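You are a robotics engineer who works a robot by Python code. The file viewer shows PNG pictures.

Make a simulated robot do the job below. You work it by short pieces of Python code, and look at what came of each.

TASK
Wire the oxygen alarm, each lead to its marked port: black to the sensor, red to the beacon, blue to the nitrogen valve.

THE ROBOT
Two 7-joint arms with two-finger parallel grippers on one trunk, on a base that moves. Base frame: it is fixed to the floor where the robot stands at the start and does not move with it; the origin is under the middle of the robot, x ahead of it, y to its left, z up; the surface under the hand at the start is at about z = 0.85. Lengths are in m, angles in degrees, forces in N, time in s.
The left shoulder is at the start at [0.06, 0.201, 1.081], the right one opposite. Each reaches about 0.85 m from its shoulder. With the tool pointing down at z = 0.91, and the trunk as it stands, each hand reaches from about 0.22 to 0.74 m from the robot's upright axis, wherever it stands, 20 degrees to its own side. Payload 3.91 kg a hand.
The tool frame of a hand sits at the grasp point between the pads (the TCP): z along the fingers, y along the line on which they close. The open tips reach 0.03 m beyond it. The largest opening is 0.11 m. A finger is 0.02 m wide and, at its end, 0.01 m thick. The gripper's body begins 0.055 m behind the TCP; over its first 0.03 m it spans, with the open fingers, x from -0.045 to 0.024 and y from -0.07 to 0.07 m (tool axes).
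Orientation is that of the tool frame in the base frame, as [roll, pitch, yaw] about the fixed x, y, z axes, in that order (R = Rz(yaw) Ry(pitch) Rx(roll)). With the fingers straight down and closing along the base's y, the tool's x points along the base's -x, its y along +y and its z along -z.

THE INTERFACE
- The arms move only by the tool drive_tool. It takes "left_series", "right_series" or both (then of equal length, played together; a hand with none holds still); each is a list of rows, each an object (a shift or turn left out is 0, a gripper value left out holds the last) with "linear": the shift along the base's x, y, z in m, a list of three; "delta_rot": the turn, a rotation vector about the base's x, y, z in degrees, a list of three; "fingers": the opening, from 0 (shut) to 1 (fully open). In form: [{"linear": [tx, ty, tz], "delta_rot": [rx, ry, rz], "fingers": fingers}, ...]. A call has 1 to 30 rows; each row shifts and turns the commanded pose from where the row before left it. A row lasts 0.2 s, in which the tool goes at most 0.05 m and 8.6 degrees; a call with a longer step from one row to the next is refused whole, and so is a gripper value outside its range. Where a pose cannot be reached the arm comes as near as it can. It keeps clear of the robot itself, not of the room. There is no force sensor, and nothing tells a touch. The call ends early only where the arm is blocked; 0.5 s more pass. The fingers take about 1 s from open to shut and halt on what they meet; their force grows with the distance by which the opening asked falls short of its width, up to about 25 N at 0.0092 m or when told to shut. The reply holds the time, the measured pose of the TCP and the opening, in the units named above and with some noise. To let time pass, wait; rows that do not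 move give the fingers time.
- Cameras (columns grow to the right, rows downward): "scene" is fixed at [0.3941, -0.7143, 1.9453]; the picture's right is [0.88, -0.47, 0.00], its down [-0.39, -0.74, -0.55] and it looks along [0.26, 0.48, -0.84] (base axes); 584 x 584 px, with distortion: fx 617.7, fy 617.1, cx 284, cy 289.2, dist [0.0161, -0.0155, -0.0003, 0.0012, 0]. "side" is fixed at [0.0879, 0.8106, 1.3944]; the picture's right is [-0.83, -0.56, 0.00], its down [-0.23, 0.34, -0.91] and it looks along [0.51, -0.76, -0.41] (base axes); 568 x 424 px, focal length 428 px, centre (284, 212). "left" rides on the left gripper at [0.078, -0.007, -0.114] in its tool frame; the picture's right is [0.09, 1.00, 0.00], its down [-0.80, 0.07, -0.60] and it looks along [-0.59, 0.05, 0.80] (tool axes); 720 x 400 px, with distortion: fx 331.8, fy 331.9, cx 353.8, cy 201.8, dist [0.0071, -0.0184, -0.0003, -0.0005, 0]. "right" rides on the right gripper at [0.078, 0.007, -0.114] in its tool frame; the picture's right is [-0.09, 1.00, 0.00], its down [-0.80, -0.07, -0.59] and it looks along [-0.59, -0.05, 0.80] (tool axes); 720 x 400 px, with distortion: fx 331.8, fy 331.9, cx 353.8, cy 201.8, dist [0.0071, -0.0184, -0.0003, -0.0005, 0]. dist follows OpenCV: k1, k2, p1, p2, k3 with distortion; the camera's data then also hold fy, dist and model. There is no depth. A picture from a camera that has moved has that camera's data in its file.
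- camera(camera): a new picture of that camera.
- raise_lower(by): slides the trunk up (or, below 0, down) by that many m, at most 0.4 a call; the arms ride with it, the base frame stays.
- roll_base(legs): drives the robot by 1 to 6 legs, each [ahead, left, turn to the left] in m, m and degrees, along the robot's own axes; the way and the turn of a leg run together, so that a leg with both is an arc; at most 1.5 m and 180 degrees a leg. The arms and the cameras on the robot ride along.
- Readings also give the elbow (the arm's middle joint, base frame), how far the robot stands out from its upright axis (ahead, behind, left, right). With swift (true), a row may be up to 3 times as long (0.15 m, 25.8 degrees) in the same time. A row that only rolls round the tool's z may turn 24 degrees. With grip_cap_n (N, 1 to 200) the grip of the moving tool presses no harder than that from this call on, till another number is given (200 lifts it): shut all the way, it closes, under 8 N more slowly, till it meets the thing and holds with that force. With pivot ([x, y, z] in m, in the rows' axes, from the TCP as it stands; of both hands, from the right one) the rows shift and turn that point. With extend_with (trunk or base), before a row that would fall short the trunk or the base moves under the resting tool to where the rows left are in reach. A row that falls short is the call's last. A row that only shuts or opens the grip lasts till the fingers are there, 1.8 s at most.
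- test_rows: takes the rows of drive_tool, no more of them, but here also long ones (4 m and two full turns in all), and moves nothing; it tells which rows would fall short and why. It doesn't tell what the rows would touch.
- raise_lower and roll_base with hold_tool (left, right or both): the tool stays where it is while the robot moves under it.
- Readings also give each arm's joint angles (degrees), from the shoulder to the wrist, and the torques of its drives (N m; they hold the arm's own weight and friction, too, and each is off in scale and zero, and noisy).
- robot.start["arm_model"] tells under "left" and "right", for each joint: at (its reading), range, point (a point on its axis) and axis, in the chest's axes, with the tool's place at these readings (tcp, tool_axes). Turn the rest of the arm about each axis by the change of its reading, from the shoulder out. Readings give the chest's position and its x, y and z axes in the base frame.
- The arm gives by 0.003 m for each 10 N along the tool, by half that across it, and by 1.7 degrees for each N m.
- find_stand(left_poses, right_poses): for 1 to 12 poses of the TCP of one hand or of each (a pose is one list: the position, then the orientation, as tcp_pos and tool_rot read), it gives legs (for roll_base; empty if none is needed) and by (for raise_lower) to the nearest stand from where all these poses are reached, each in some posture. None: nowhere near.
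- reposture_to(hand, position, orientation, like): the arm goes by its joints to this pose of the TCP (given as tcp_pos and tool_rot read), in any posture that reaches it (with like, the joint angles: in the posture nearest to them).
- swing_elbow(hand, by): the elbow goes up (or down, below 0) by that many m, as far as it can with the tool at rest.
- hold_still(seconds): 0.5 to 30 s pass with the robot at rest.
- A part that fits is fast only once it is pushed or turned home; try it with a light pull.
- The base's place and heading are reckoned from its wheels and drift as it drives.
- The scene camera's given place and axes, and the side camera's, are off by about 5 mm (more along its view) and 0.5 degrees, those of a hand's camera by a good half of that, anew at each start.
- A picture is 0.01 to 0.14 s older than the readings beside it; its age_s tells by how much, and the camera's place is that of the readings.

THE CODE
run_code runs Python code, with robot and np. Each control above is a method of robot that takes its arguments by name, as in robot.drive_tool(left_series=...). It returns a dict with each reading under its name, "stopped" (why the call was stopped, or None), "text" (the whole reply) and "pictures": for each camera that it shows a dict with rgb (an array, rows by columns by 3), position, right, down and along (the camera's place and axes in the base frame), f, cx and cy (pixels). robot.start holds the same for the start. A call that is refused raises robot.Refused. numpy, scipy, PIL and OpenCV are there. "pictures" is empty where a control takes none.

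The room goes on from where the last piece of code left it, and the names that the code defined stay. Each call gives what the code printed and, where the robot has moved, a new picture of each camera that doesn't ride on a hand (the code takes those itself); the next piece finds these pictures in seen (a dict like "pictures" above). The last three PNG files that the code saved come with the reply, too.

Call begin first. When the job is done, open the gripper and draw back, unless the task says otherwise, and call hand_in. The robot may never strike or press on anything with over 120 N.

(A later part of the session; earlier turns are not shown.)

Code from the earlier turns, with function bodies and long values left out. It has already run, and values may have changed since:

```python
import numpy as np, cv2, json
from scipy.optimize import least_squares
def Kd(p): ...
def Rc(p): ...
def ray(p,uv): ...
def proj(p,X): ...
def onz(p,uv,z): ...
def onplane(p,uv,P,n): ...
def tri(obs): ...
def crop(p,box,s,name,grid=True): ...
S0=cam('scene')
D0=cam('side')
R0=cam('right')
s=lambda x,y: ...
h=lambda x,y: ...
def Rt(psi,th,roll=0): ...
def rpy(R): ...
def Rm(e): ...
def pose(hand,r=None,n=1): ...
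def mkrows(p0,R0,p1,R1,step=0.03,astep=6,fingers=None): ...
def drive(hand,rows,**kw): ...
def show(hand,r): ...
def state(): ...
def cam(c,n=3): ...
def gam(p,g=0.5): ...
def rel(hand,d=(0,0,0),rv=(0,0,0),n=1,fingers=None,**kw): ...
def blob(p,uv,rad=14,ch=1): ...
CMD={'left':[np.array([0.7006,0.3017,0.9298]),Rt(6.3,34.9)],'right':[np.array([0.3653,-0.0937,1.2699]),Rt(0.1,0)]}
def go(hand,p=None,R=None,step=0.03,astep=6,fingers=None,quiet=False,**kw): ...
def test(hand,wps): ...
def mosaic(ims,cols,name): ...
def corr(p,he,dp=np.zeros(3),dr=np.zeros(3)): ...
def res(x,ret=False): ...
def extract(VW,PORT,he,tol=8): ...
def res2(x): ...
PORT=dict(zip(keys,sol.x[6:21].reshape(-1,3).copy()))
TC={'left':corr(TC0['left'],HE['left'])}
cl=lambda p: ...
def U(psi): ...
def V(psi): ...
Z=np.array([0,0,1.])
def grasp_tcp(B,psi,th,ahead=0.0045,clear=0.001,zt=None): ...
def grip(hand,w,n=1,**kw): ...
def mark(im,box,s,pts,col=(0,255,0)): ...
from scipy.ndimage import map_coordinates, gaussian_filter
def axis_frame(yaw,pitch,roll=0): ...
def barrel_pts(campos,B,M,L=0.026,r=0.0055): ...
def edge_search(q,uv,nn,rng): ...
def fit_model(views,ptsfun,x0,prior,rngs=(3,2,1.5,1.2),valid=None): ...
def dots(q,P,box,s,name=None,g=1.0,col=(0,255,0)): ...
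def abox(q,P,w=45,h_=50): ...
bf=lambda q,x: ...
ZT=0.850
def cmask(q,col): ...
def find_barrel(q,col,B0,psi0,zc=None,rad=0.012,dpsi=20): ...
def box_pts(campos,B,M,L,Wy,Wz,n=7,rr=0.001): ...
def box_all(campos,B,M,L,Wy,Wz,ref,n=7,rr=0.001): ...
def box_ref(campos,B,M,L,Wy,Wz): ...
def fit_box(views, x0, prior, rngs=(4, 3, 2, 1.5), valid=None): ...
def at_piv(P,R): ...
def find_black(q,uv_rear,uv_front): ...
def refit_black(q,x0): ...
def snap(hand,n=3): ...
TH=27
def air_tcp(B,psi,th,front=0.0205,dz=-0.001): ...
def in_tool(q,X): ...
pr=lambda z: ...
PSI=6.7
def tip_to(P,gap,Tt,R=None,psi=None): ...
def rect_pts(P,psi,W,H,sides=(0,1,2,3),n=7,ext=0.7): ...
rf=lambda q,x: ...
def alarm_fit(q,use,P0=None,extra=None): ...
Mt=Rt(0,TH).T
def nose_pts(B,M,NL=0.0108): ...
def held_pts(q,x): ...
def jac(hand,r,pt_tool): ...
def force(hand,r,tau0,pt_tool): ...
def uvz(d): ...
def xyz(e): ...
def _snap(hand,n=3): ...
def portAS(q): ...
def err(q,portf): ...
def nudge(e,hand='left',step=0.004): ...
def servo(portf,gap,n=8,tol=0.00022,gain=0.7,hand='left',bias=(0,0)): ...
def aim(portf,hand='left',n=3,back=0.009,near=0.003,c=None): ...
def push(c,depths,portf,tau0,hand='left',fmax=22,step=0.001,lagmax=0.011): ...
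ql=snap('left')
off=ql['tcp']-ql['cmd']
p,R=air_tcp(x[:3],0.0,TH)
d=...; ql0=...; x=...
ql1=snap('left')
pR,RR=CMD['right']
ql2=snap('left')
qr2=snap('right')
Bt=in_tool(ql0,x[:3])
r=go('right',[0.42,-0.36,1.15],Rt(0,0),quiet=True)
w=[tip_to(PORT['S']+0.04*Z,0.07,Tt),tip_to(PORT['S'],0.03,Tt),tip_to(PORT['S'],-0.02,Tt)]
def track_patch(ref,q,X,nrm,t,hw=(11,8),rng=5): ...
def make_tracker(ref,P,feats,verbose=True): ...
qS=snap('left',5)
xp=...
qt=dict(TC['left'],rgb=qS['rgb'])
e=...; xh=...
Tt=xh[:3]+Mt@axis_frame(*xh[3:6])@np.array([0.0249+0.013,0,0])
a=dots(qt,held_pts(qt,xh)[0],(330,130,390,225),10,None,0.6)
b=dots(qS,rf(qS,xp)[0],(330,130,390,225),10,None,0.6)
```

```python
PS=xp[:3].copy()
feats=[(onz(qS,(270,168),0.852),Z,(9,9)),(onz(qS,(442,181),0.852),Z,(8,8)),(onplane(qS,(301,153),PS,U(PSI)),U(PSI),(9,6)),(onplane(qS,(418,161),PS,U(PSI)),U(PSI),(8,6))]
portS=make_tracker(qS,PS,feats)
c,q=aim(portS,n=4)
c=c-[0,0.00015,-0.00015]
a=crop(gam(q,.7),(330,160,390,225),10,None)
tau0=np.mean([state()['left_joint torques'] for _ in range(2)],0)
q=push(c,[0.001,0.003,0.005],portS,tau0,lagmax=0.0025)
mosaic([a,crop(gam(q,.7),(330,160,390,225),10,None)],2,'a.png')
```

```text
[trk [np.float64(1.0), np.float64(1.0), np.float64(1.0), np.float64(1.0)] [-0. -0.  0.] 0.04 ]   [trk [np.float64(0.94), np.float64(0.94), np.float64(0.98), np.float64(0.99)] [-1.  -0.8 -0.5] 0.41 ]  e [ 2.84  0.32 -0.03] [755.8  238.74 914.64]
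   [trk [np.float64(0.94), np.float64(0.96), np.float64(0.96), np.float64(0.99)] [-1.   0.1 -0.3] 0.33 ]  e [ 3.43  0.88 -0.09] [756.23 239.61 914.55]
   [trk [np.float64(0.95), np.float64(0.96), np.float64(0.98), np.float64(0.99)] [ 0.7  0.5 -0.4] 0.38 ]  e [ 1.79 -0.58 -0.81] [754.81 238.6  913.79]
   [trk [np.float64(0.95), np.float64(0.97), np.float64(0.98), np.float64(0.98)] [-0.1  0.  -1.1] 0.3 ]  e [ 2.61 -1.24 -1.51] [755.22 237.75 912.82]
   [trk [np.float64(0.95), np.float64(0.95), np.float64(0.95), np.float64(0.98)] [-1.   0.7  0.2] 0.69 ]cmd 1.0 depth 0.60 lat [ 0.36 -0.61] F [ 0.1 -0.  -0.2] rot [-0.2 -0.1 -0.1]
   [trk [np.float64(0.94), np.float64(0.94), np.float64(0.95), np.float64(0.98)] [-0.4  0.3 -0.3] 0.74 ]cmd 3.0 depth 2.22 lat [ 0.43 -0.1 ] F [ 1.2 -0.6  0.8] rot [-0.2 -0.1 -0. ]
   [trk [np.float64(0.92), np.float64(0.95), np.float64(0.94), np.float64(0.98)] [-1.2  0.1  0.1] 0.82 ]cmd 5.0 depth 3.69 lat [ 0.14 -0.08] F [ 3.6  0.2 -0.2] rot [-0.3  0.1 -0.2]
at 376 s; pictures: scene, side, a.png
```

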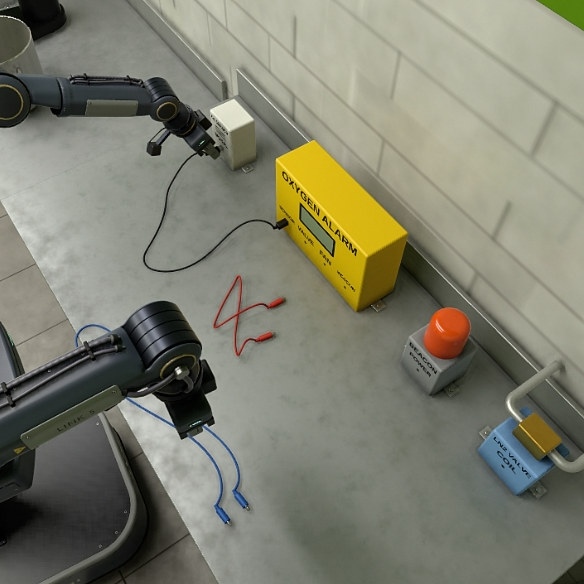

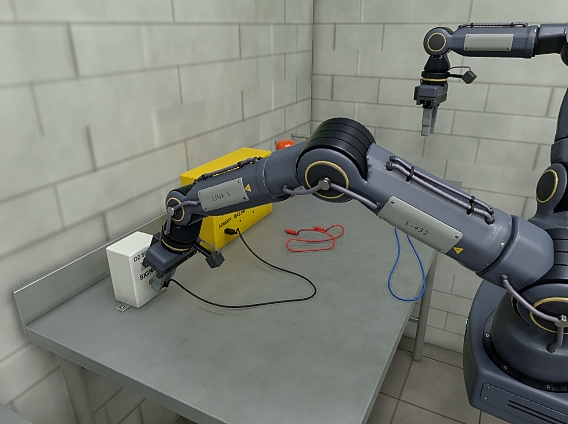

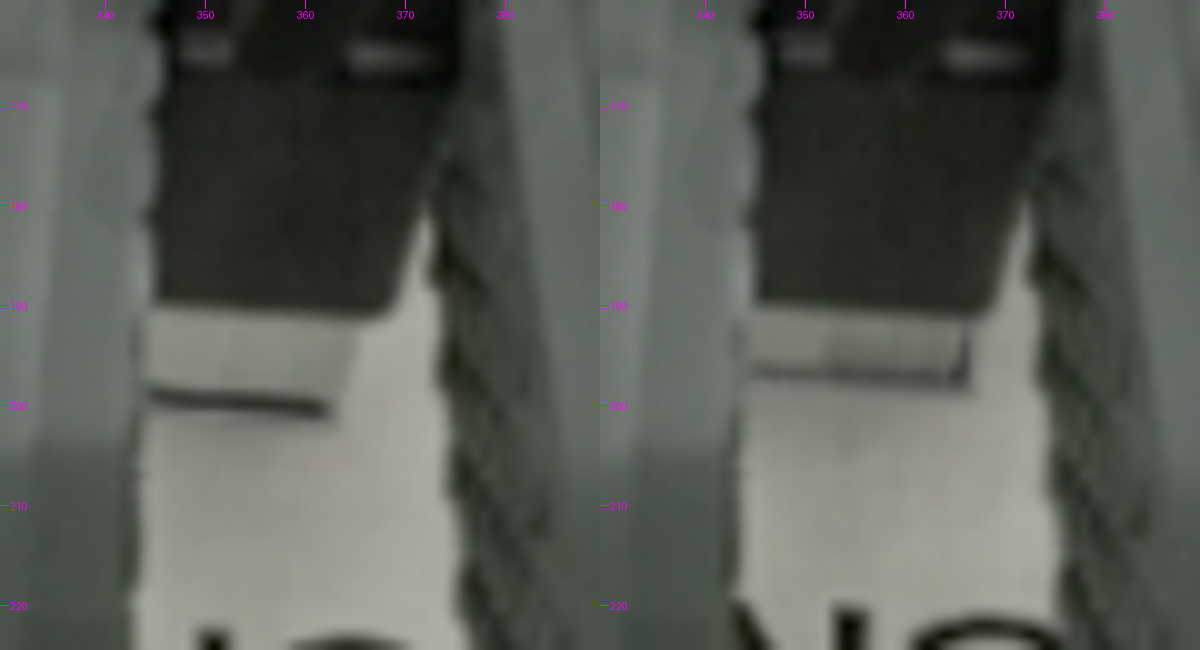

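```python
portS=make_tracker(qS,PS,feats,False)
q=push(c,[0.007,0.009,0.011,0.013,0.015,0.017,0.019],portS,tau0,fmax=17)
crop(gam(q,.7),(330,130,390,225),10,'a.png');
```

```text
cmd 7.0 depth 6.09 lat [-0.08 -0.25] F [ 3.2  0.4 -0.2] rot [-0.3 -0.1 -0.1]
cmd 9.0 depth 7.51 lat [-0.11 -0.2 ] F [7.5 0.3 0.1] rot [-0.3  0.3 -0.2]
cmd 11.0 depth 7.84 lat [-0.02 -0.27] F [ 9.1 -0.  -0.5] rot [-0.2  0.4 -0.1]
cmd 13.0 depth 11.00 lat [-0.03 -0.04] F [ 7.5  0.2 -1.4] rot [-0.3  0.1 -0.1]
cmd 15.0 depth 12.45 lat [-0.04 -0.19] F [ 8.5  0.9 -1.3] rot [0.1 0.3 0.2]
cmd 17.0 depth 12.68 lat [-0.17  0.05] F [14.6  1.1 -0.9] rot [-0.   0.8  0.2]
cmd 19.0 depth 13.04 lat [-0.11  0.55] F [19.3  0.8 -2. ] rot [-0.1  1.1  0.4]
at 384 s; pictures: scene, side, a.png
```

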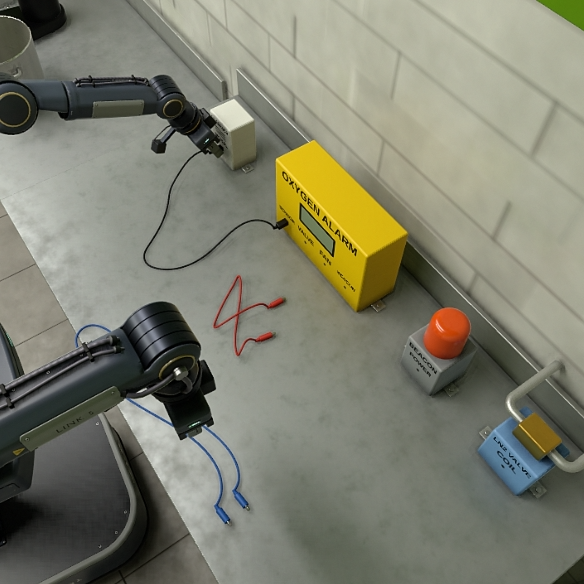

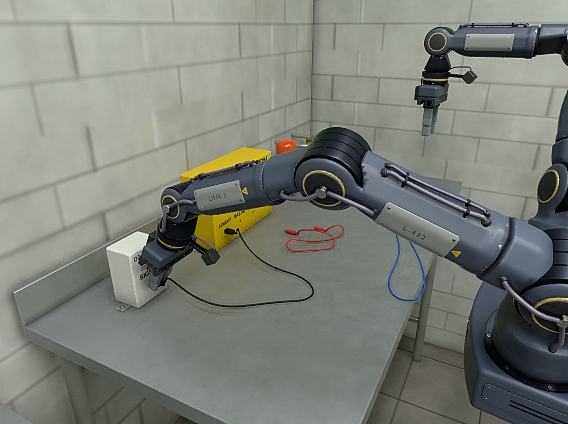

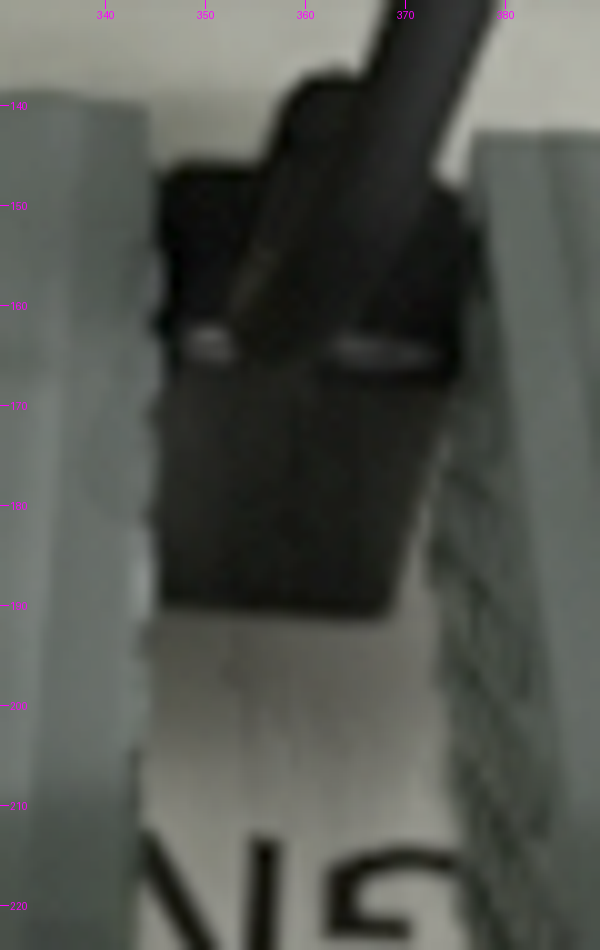

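```python
for d in [0.013,0.011,0.010,0.009]:
    q=push(c,[d],portS,tau0)
    if force('left',q['r'],tau0,Tt)[0]<-3.2:break
q=push(c,[0.014,0.018,0.013],portS,tau0)
grip('left',0.03)
p,R=CMD['left']
go('left',p+0.03*Z-0.006*U(PSI),step=0.006)
q=snap('left');crop(gam(q,.7),(300,80,420,200),8,'a.png')
go('left',p+0.09*Z-0.05*U(PSI),step=0.015)
go('left',[0.55,0.30,1.08],Rt(6.7,20),quiet=True)
```

```text
cmd 13.0 depth 12.79 lat [-0.08  0.31] F [ 3.6 -1.  -0.8] rot [0.2 0.1 0.3]
cmd 11.0 depth 12.80 lat [-0.1   0.26] F [-2.9 -0.6  1.4] rot [ 0.2 -0.   0.3]
cmd 10.0 depth 12.62 lat [-0.07  0.21] F [-7.  -0.6  2.8] rot [ 0.2 -0.4  0.4]
cmd 14.0 depth 12.88 lat [-0.09  0.44] F [3.7 0.6 0.3] rot [0.  0.2 0.3]
cmd 18.0 depth 12.96 lat [-0.16  0.49] F [11.   1.4 -1.7] rot [0.  0.6 0.2]
cmd 13.0 depth 12.81 lat [-0.06  0.27] F [ 1.1  0.2 -1.2] rot [0.1 0.1 0.3]
grip 0.0302 None
left [0.7306 0.3233 0.9441] [179.9, 27.0, -173.1] w 0.0302 q [8.0, 57.7, -1.6, 50.5, -23.2, 42.7, 6.7] t 395.7
left [0.6859 0.3193 1.0048] [179.9, 27.0, -173.1] w 0.0302 q [5.5, 45.3, -2.6, 63.4, -23.6, 42.9, 8.6] t 397.7
at 399 s; pictures: scene, side, a.png
```

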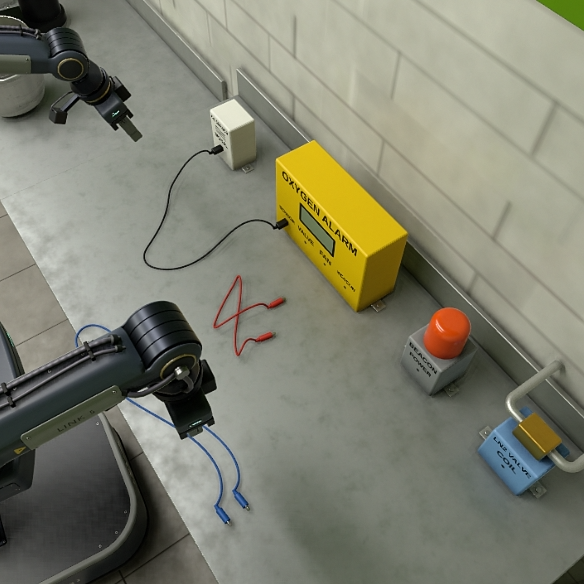

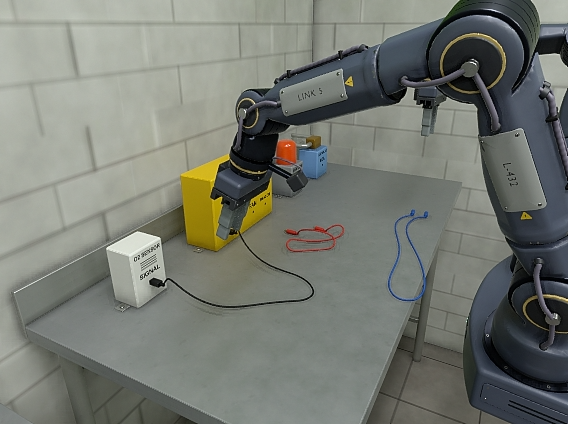

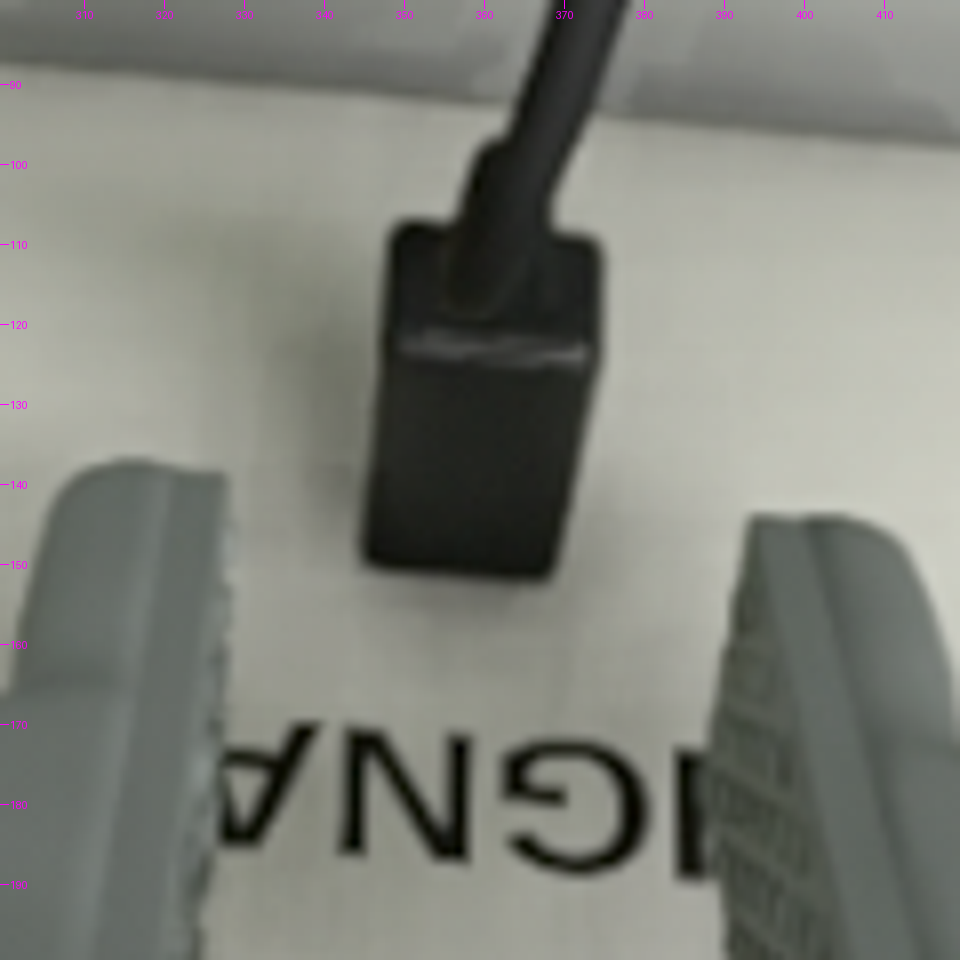

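```python
print(onz(S0,s(1380,1460),0.85),onz(S0,s(1460,1392),0.85),onz(R0,h(0,133),0.85),onz(R0,h(105,490),0.85))
print('side cam: bench right front corner',onz(D0,(462,182),0.85),'leg foot',onz(D0,(417,361),0.0))
go('right',[0.36,-0.42,1.2],Rt(-90,10))
qa=snap('right');crop(qa,(0,0,720,260),2,'a.png')
go('right',[0.25,-0.45,1.2],Rt(-110,0))
qb=snap('right');crop(qb,(0,0,720,260),2,'b.png')
print(qb['r']['stands out'])
```

```text
[ 0.8427 -0.7867  0.85  ] [ 0.9167 -0.7798  0.85  ] [ 0.3688 -0.6504  0.85  ] [ 0.74   -0.8015  0.85  ]
side cam: bench right front corner [ 0.3712 -0.8075  0.85  ] leg foot [ 0.4171 -0.7601  0.    ]
right [ 0.3582 -0.4222  1.1996] [-180.0, 9.9, 89.8] w 0.0301 q [64.5, -2.0, 50.6, 86.3, -27.5, 87.6, 75.8] t 402.9
right [ 0.251  -0.4514  1.2005] [179.8, -0.1, 70.1] w 0.0301 q [75.4, -17.0, 29.0, 92.3, -5.3, 87.7, 62.9] t 404.6
[0.577, 0.287, 0.373, 0.503]
at 405 s; pictures: scene, side, a.png, b.png
```

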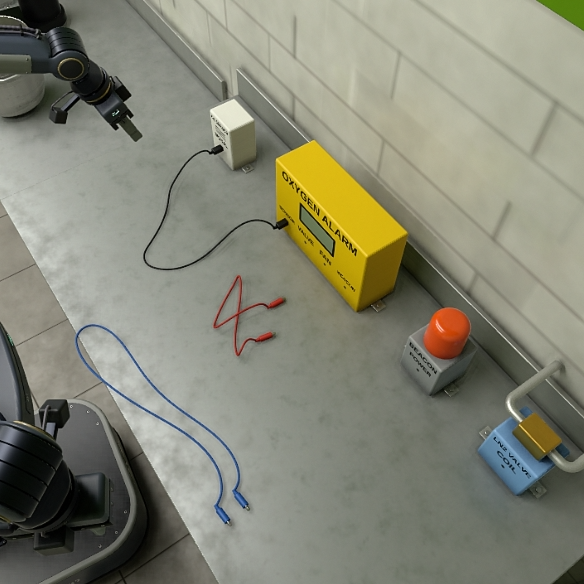

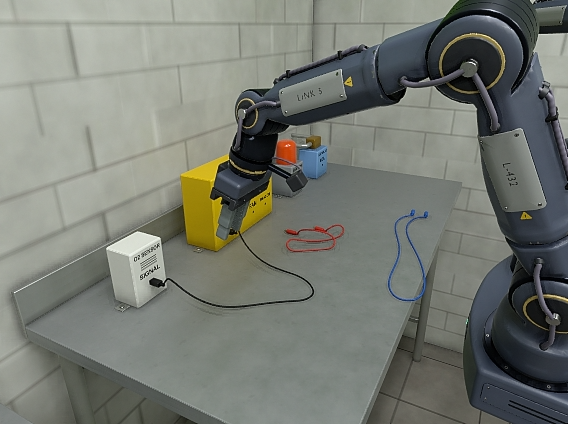

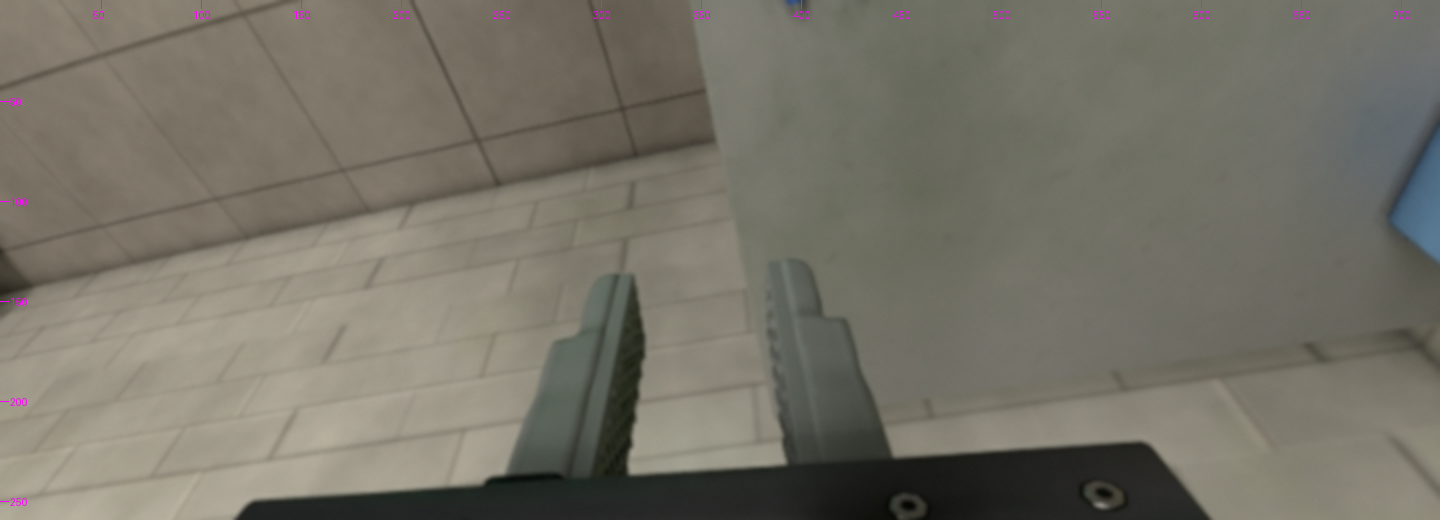

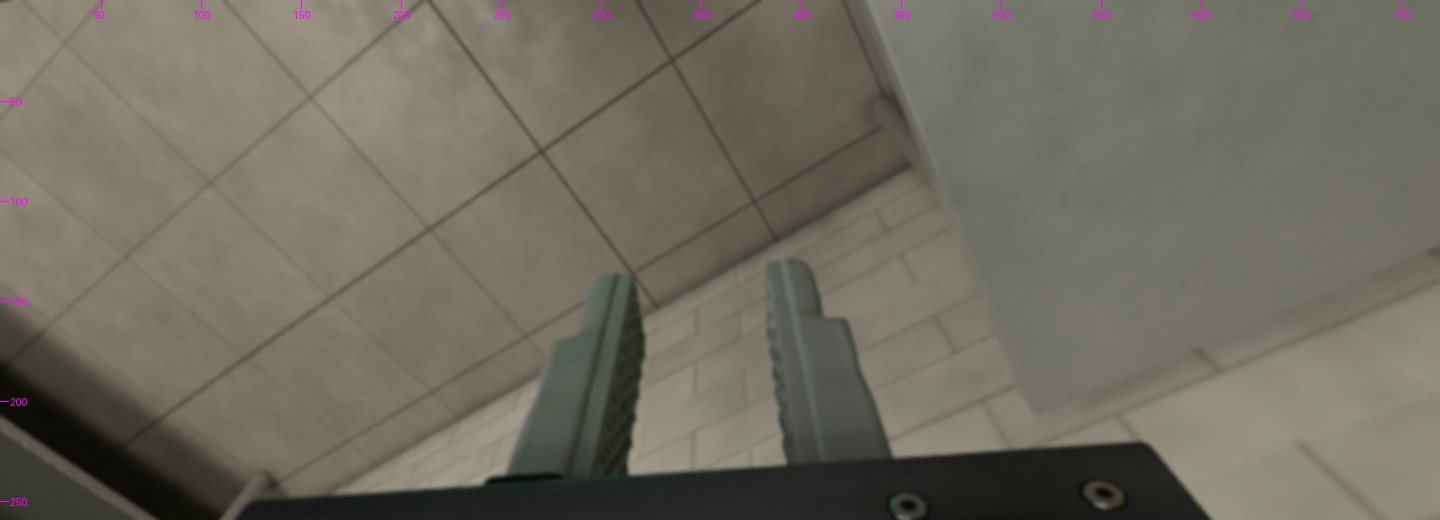

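```python
for qq,u in[(qa,(249,92)),(qa,(356,70)),(qa,(20,141)),(qb,(388,119.5)),(qb,(228,209)),(qb,(440,52))]:
    X=onz(qq,u,0);print(X,uvz(X))
X=onz(qb,(517,207),0.85);print('corner',X,uvz(X))
print('edge',uvz(onz(qb,(450,50),0.85)),uvz(onz(S0,s(170,790),0.85)))
for u in[(20,1000),(75,1000),(85,1180),(20,830)]:
    print(u,[uvz(onz(S0,s(*u),z)).round(3) for z in(0.8,0.95,1.1)])
go('right',[0.40,-0.25,1.15],Rt(-10,0),quiet=True)
test('right',[([0.42,-0.15,1.1],Rt(-100,0)),([0.42,-0.10,1.05],Rt(-170,0))])
```

```text
[-0.1094 -0.9786 -0.    ] [-0.2229 -0.9592 -0.    ]
[ 0.3443 -0.9276  0.    ] [ 0.2337 -0.9615  0.    ]
[-1.2598 -1.1087  0.    ] [-1.3805 -0.9541  0.    ]
[ 0.185  -0.9434  0.    ] [ 0.0736 -0.9586  0.    ]
[-0.7119 -1.0421  0.    ] [-0.8287 -0.9519  0.    ]
[ 0.4556 -0.7807  0.    ] [ 0.3614 -0.8285  0.    ]
corner [ 0.3946 -0.8291  0.85  ] [ 0.2952 -0.8695  0.85  ]
edge [ 0.2921 -0.5641  0.85  ] [0.311  0.0301 0.85  ]
(20, 1000) [array([ 0.134, -0.046,  0.8  ]), array([ 0.157, -0.139,  0.95 ]), array([ 0.18 , -0.232,  1.1  ])]
(75, 1000) [array([ 0.17 , -0.071,  0.8  ]), array([ 0.188, -0.161,  0.95 ]), array([ 0.206, -0.25 ,  1.1  ])]
(85, 1180) [array([ 0.121, -0.211,  0.8  ]), array([ 0.146, -0.282,  0.95 ]), array([ 0.17 , -0.353,  1.1  ])]
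(20, 830) [array([0.191, 0.102, 0.8  ]), array([ 0.206, -0.011,  0.95 ]), array([ 0.222, -0.123,  1.1  ])]
every row is in reach
at 409 s; pictures: scene, side
```

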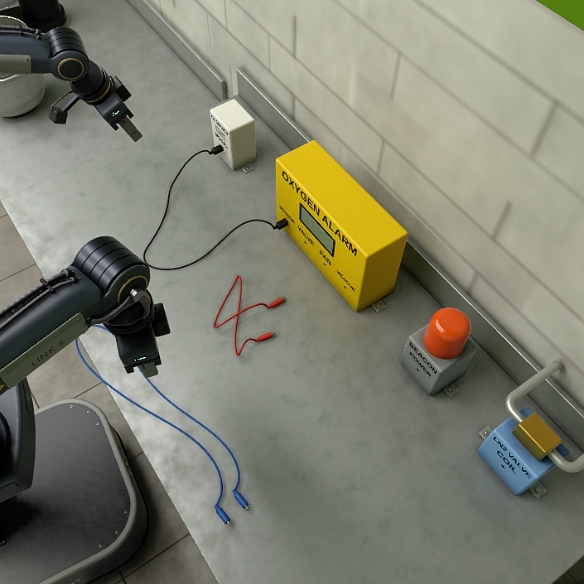

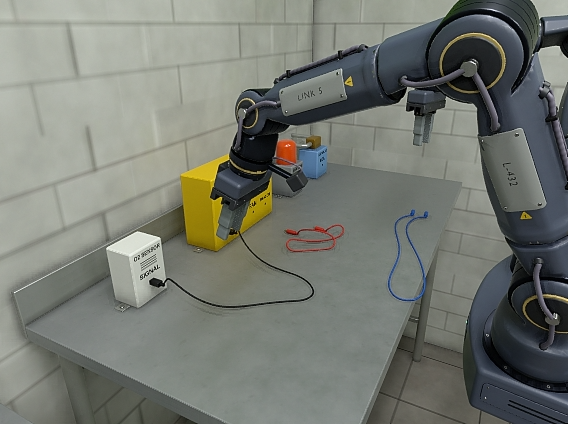

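```python
r=go('right',[0.42,-0.20,1.12],Rt(0,10));print(r['stands out'],r['right_elbow'])
r=robot.roll_base(legs=[[0,0,6.7],[0,-0.40,0]]);print(r['text'])
```

```text
right [ 0.419  -0.1981  1.1208] [179.9, 9.9, -179.8] w 0.0301 q [39.8, 13.3, 63.6, 103.7, -36.0, 72.3, 33.0] t 409.9
[0.577, 0.287, 0.373, 0.438] [0.1202, -0.3616, 1.3732]
t: 413.1
left_tcp_pos: [0.5655, -0.0553, 1.0808]
left_tool_rot: [-179.9, 19.8, -166.6]
left_grip_width: 0.0302
left_joint angles: [0.9, 22.0, -1.6, 87.0, -25.6, 51.8, 13.9]
left_joint torques: [-4.58, -12.02, 3.44, -5.84, -0.05, -0.29, 0.01]
left_elbow: [0.2036, -0.0835, 1.3752]
right_tcp_pos: [0.4868, -0.562, 1.1208]
right_tool_rot: [179.9, 9.9, -173.7]
right_grip_width: 0.0301
right_joint angles: [39.9, 13.2, 63.7, 103.6, -35.8, 72.2, 32.9]
right_joint torques: [-3.18, -8.79, 4.05, -4.03, -0.24, -0.21, -0.07]
right_elbow: [0.2074, -0.7585, 1.3744]
trunk travel left (down, up): [-0.525, 0.065]
robot x, y, heading: [0.0508, -0.4137, 6.4]
stands out: [0.577, 0.287, 0.374, 0.437]
chest position: [0.0497, -0.4131, 1.0814]
chest axes: [[0.9939, 0.11, -0.0017], [-0.11, 0.9939, -0.0007], [0.0016, 0.0009, 1.0]]
at 413 s; pictures: scene, side
```

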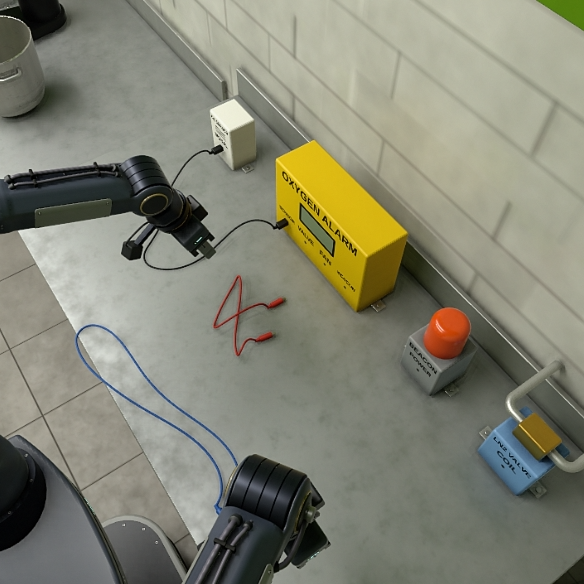

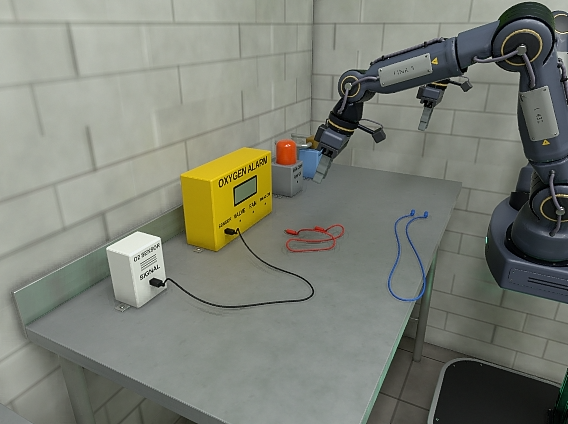

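```python
r=robot.roll_base(legs=[[0.05,0,0]]);print(r['stopped'],r['robot x, y, heading'],r['stands out'])
def resync():
    for hd in('left','right'):
        q=snap(hd,1);CMD[hd]=[q['tcp'],q['R']]
resync()
go('left',[0.69,-0.10,0.98],Rt(6.7,35))
qa=snap('left');crop(qa,(0,0,720,260),2,'a.png')
```

```text
None [0.0979, -0.4105, 6.2] [0.578, 0.287, 0.373, 0.439]
left [ 0.6884 -0.1012  0.9799] [179.7, 34.8, -173.8] w 0.0302 q [-5.0, 36.5, -9.3, 93.0, -37.4, 17.8, 25.5] t 416.8
at 417 s; pictures: scene, side, a.png
```

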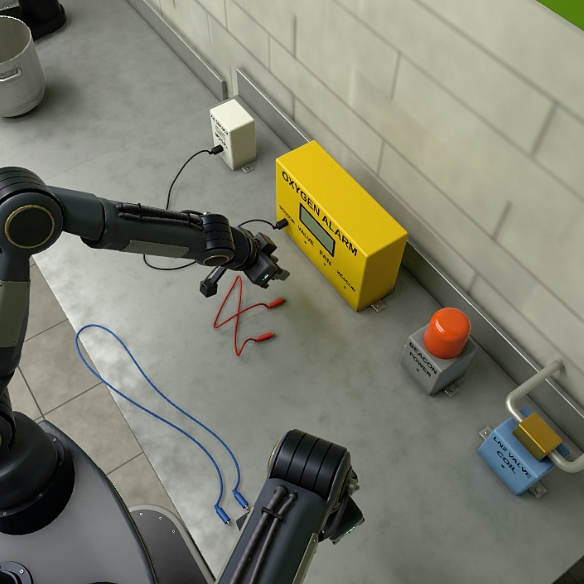

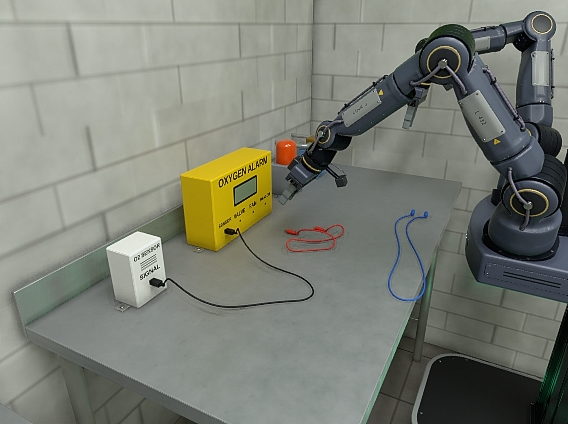

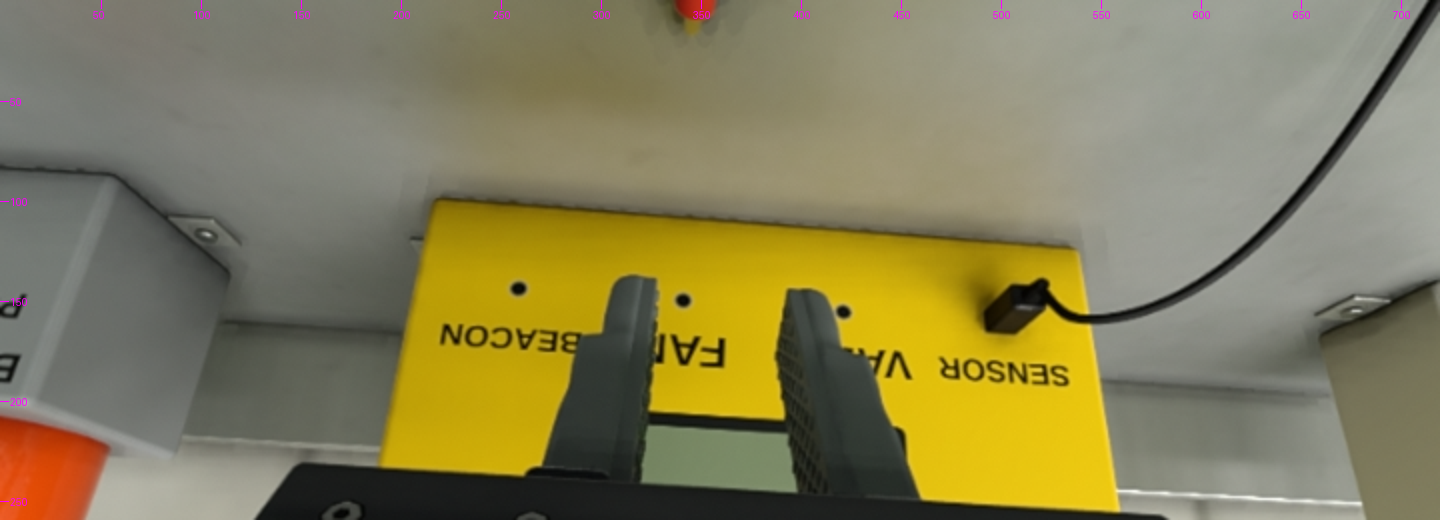

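```python
ob=[(3,blob(qa,(259,144),9,0)[:2]),(2,blob(qa,(341.5,150),9,0)[:2]),(1,blob(qa,(421.5,156),7,0)[:2])]
so=least_squares(lambda x:np.concatenate([proj(qa,x[:3]-0.07*i*V(x[3])-0.07*i*np.radians(x[4])*Z)-b for i,b in ob]),np.r_[PORT['AS'],6.7,0],x_scale=[.001,.001,.001,.1,.1]);print(so.x,so.fun,PORT['AS'])
OLD={k:v.copy() for k,v in PORT.items()}
go('left',[0.69,-0.22,0.94],Rt(6.7,30),quiet=True)
qb=snap('left');crop(qb,(0,0,720,260),2,'a.png')
go('left',[0.66,-0.095,0.93],Rt(3,27))
q=snap('left');crop(q,(200,0,620,220),3,'b.png');
```

```text
[ 0.8     0.0447  0.8938  6.0918 -0.2096] [ 0.0022 -0.0295 -0.0044  0.0599  0.0022 -0.0304] [0.796  0.0549 0.8944]
left [ 0.6607 -0.0966  0.9304] [-180.0, 27.3, -177.0] w 0.0302 q [1.7, 39.0, -4.3, 94.5, -34.3, 20.5, 17.0] t 420.7
at 421 s; pictures: scene, side, a.png, b.png
```

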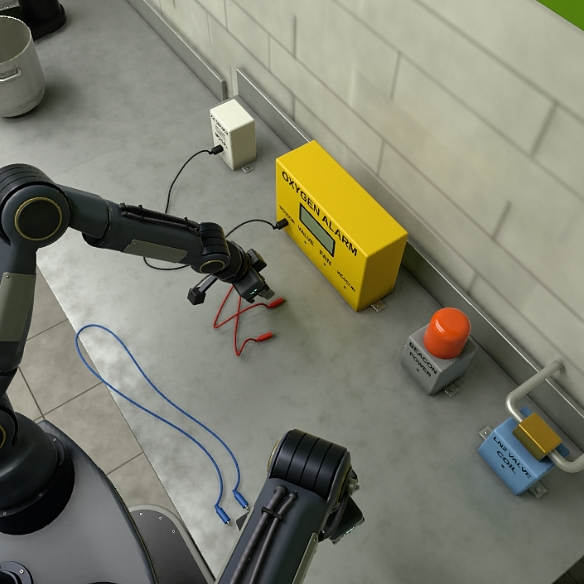

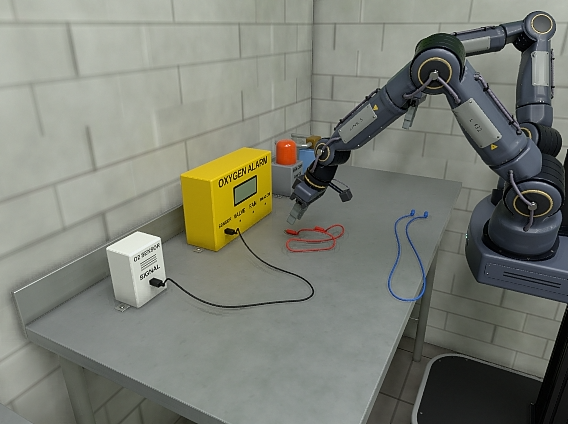

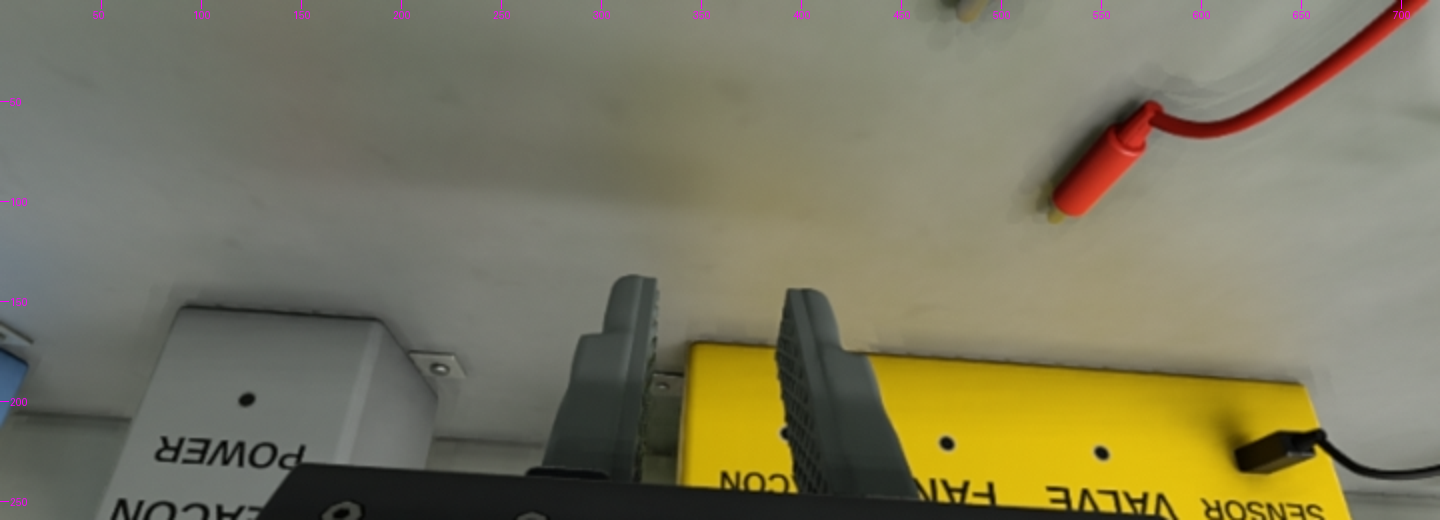

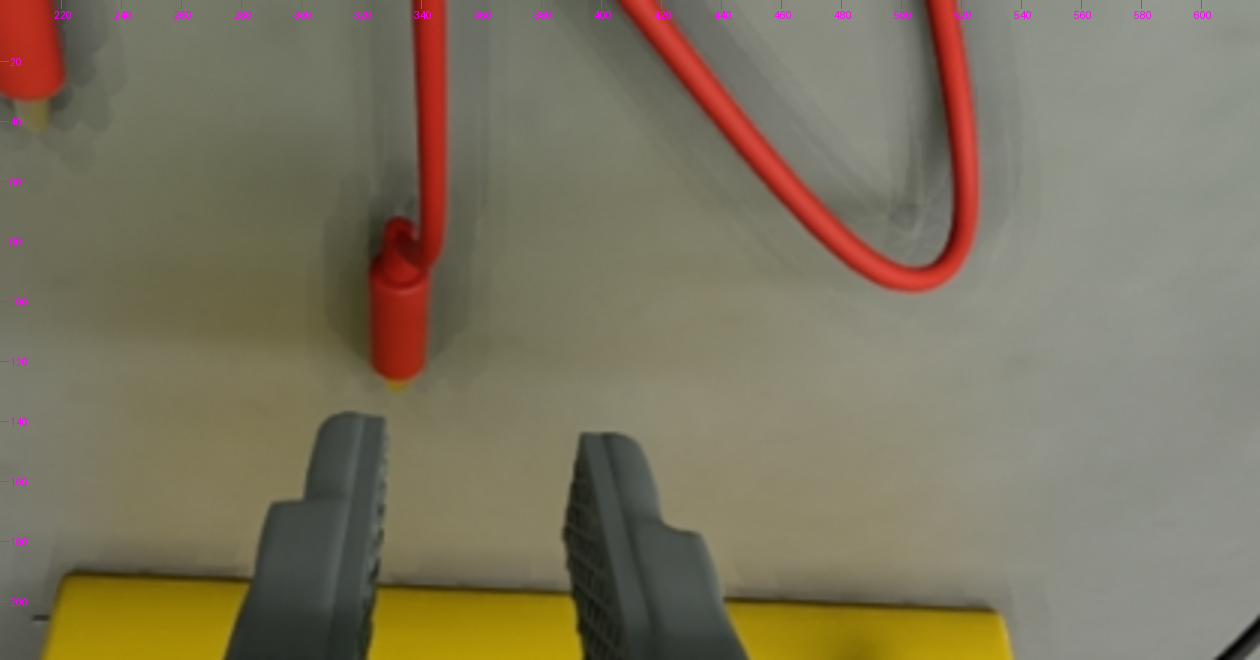

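```python
PSI=6.15
PORT['AS']=so.x[:3].copy()
for k,i in(('AV',1),('AF',2),('AB',3)):PORT[k]=PORT['AS']-0.07*i*V(PSI)+[0,0,0.0004]
bb=blob(qb,(123.5,199.5),9,0);PORT['B']=onz(qb,bb[:2],0.8942);print('beacon',PORT['B'],uvz(PORT['B']),uvz(PORT['AB']))
print('AF,AV from 2nd view',[onz(qb,blob(qb,u,9,0)[:2],0.8942) for u in[(473.5,221.5),(550.5,226.5)]],PORT['AF'],PORT['AV'])
print('beacon bottom edge',[uvz(onz(qb,u,0.85)) for u in[(93,153),(186,159)]],'alarm',[uvz(onz(qb,u,0.85)) for u in[(348,171),(650,191)]])
TH=25
def approach_barrel(hand,q,col,uv,psi0,th=TH,ahead=0.004,w=0.26):
    x=find_barrel(q,col,onz(q,uv,ZT+0.0057),psi0,rad=0.005)
    for dz in(0.018,0.006):
        off=q['tcp']-q['cmd']
        p,R=grasp_tcp(x[:3],x[3],th,ahead=ahead,clear=0.0006)
        go(hand,p-off+dz*Z,R,step=0.012,fingers=w,quiet=True)
        q=snap(hand);x=find_barrel(q,col,x[:3],x[3],rad=0.004,dpsi=4);print('off',q['tcp']-q['cmd'])
    tau=np.array(q['r'][hand+'_joint torques'])
    off=q['tcp']-q['cmd'];p,R=grasp_tcp(x[:3],x[3],th,ahead=ahead,clear=0.0006)
    go(hand,p-off,R,step=0.003,quiet=True)
    q=snap(hand);x=find_barrel(q,col,x[:3],x[3],rad=0.004,dpsi=4)
    d=grasp_tcp(x[:3],x[3],th,ahead=ahead,clear=0.0006)[0]-q['tcp']
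    print('left to go (along, across, z)',np.array([d@U(x[3]),d@V(x[3]),d[2]])*1000,'F',force(hand,q['r'],tau,np.array([0.01,0,0.03])).round(1))
    return q,x
q0,x=approach_barrel('left',q,'red',(332,90),5)
dots(q0,bf(q0,x)[0],(300,100,420,200),8,'a.png',0.7);
```

```text
beacon [ 0.845  -0.3853  0.8942] [ 0.7989 -0.4736  0.8942] [ 0.8002 -0.2513  0.8942]
AF,AV from 2nd view [array([ 0.812 , -0.0953,  0.8942]), array([ 0.8043, -0.0262,  0.8942])] [ 0.815  -0.0945  0.8942] [ 0.8075 -0.0249  0.8942]
beacon bottom edge [array([ 0.8049, -0.516 ,  0.85  ]), array([ 0.8037, -0.4356,  0.85  ])] alarm [array([ 0.804 , -0.2914,  0.85  ]), array([0.8   , 0.0007, 0.85  ])]
barrel [ 0.6782 -0.1101  0.8557  3.7295] score 1.0 res 0.12
barrel [ 0.6778 -0.1115  0.8557  4.3966] score 1.0 res 0.11
off [-0.     -0.0002 -0.0003]
barrel [ 0.6795 -0.1105  0.8557  2.8987] score 0.97 res 0.11
off [-0.0002 -0.0001  0.0006]
barrel [ 0.6785 -0.1106  0.8557  3.7146] score 0.98 res 0.25
left to go (along, across, z) [-1.7167 -0.3821 -0.1899] F [-0.5  0.   1. ]
at 426 s; pictures: scene, side, a.png
```

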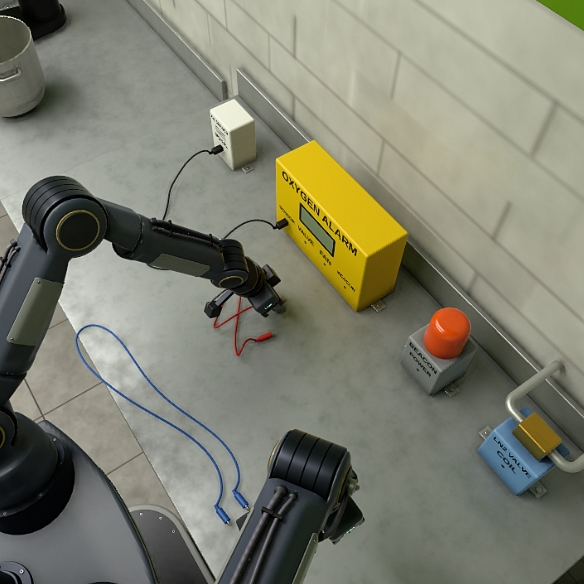

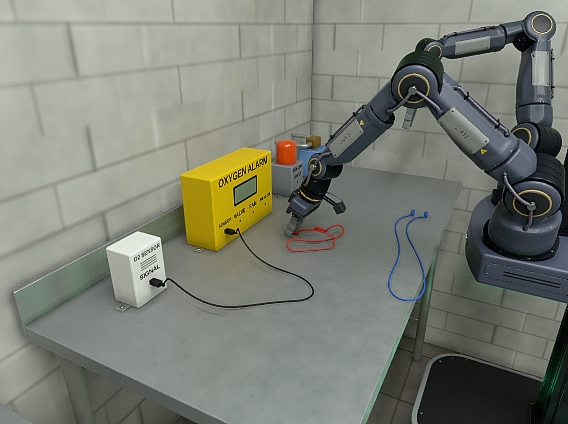

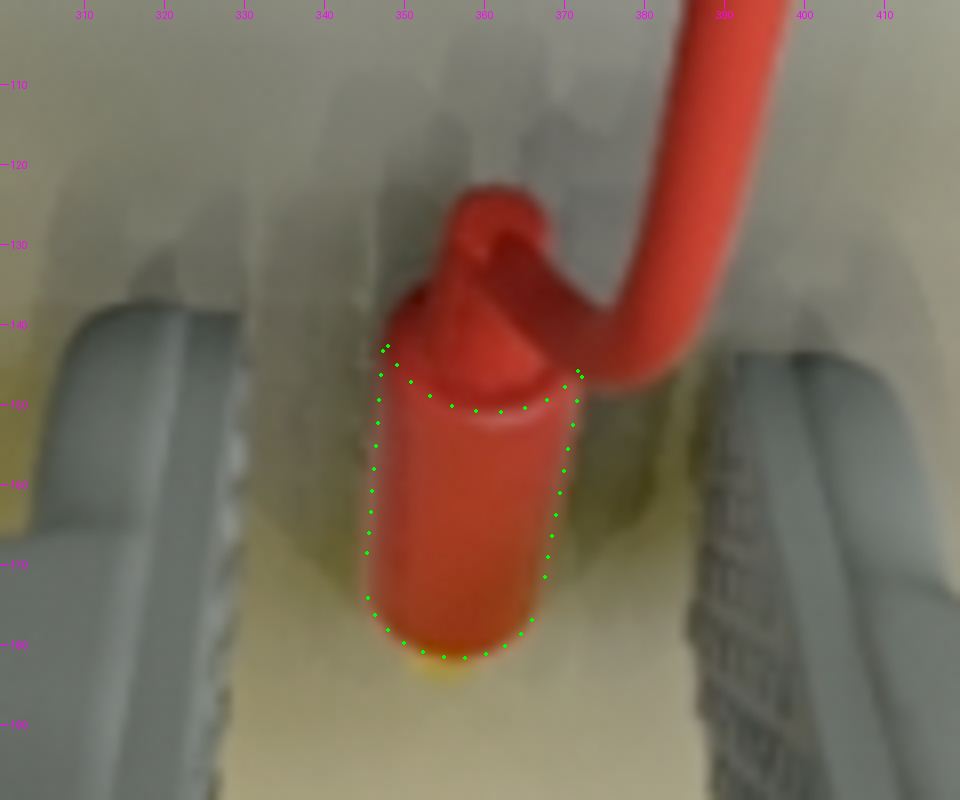

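```python
LOW=np.array([0.01,0,0.03])
def settle_grasp(hand,q,x,col,ahead=0.004):
    tau=np.array(q['r'][hand+'_joint torques'])
    for i in range(6):
        r=go(hand,CMD[hand][0]-0.0007*Z,quiet=True);q=snap(hand,2);Fz=force(hand,q['r'],tau,LOW)
        print('low z %.4f'%(q['tcp']+q['R']@LOW)[2],'F',Fz.round(1))
        if Fz[2]<-1.8:break
    low=q['tcp']+q['R']@LOW
    x=find_barrel(q,col,x[:3],x[3],zc=low[2]+0.0056,rad=0.004,dpsi=4)
    d=x[:3]+ahead*U(x[3])-low;d[2]=0;print('shift along, across',d@U(x[3])*1000,d@V(x[3])*1000)
    up=0.0012 if Fz[2]<-3 else 0.0008
    c_=CMD[hand][0]
    go(hand,c_+0.003*Z+d,quiet=True);go(hand,c_+up*Z+d,step=0.001,quiet=True)
    q=snap(hand);low=q['tcp']+q['R']@LOW
    x2=find_barrel(q,col,x[:3],x[3],zc=x[2],rad=0.004,dpsi=4)
    print('low corner vs rear: ahead %.1f across %.1f below axis %.1f'%((low-x2[:3])@U(x2[3])*1000,(low-x2[:3])@V(x2[3])*1000,(x2[2]-low[2])*1000),force(hand,q['r'],tau,LOW).round(1))
    return q,x2
q0,x=settle_grasp('left',q0,x,'red')
```

```text
low z 0.8503 F [-0.9 -1.1 -3.2]
barrel [ 0.6773 -0.1114  0.8559  3.4737] score 0.97 res 0.23
shift along, across -1.7168653153453244 -0.7999510588591527
barrel [ 0.6774 -0.1111  0.8559  4.1226] score 0.95 res 0.22
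low corner vs rear: ahead 4.5 across -0.8 below axis 5.9 [ 0.3 -0.  -0.4]
at 429 s; pictures: scene, side
```

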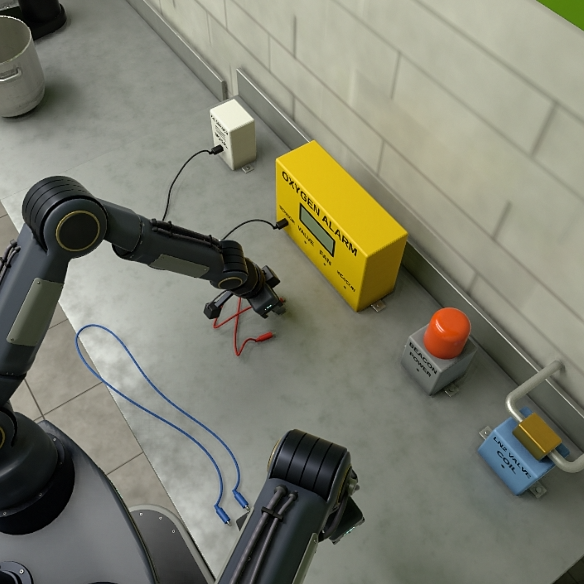

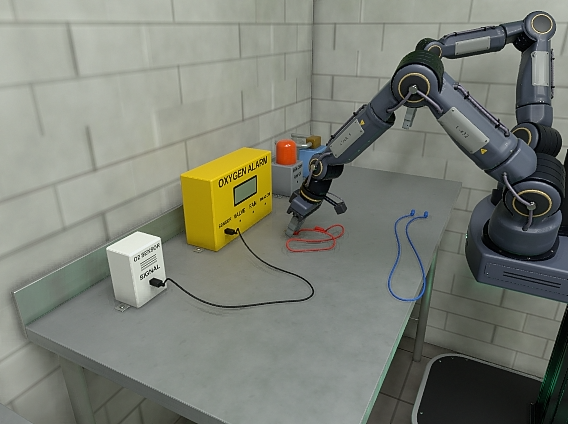

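```python
Mt=Rt(0,TH).T
grip('left',0);q1=snap('left')
Bt=LOW+Mt@np.array([-0.004,0,0.0052]);print(Bt,in_tool(q0,x[:3]))
Tt=Bt+Mt@np.array([0.026+0.0093,0,0])
go('left',CMD['left'][0]+0.045*Z,step=0.01,quiet=True)
q2=snap('left')
w=[tip_to(PORT['AB']+0.01*Z,0.06,Tt),tip_to(PORT['AB'],0.03,Tt),tip_to(PORT['AB'],-0.02,Tt)]
test('left',w)
go('left',*w[0],step=0.02);go('left',*tip_to(PORT['AB']-0.003*Z,0.02,Tt),step=0.01)
q3=snap('left',5);print(proj(q3,PORT['AB']))
mosaic([crop(gam(q,.7),(330,115,400,215),7,None) for q in(q1,q2,q3)],3,'a.png');crop(q3,(0,0,720,260),2,'b.png');
```

```text
grip 0.0105 None
[0.0114 0.     0.0236] [0.0116 0.0007 0.0228]
every row is in reach
left [ 0.73   -0.1741  0.9294] [-180.0, 25.2, -173.9] w 0.0105 q [-8.3, 50.9, -4.7, 77.6, -33.8, 31.6, 27.3] t 434.1
left [ 0.7676 -0.171   0.917 ] [-180.0, 25.1, -174.0] w 0.0105 q [-5.9, 57.6, -2.4, 66.4, -32.2, 35.5, 23.3] t 435.5
[353.1147 206.2264]
at 436 s; pictures: scene, side, a.png, b.png
```

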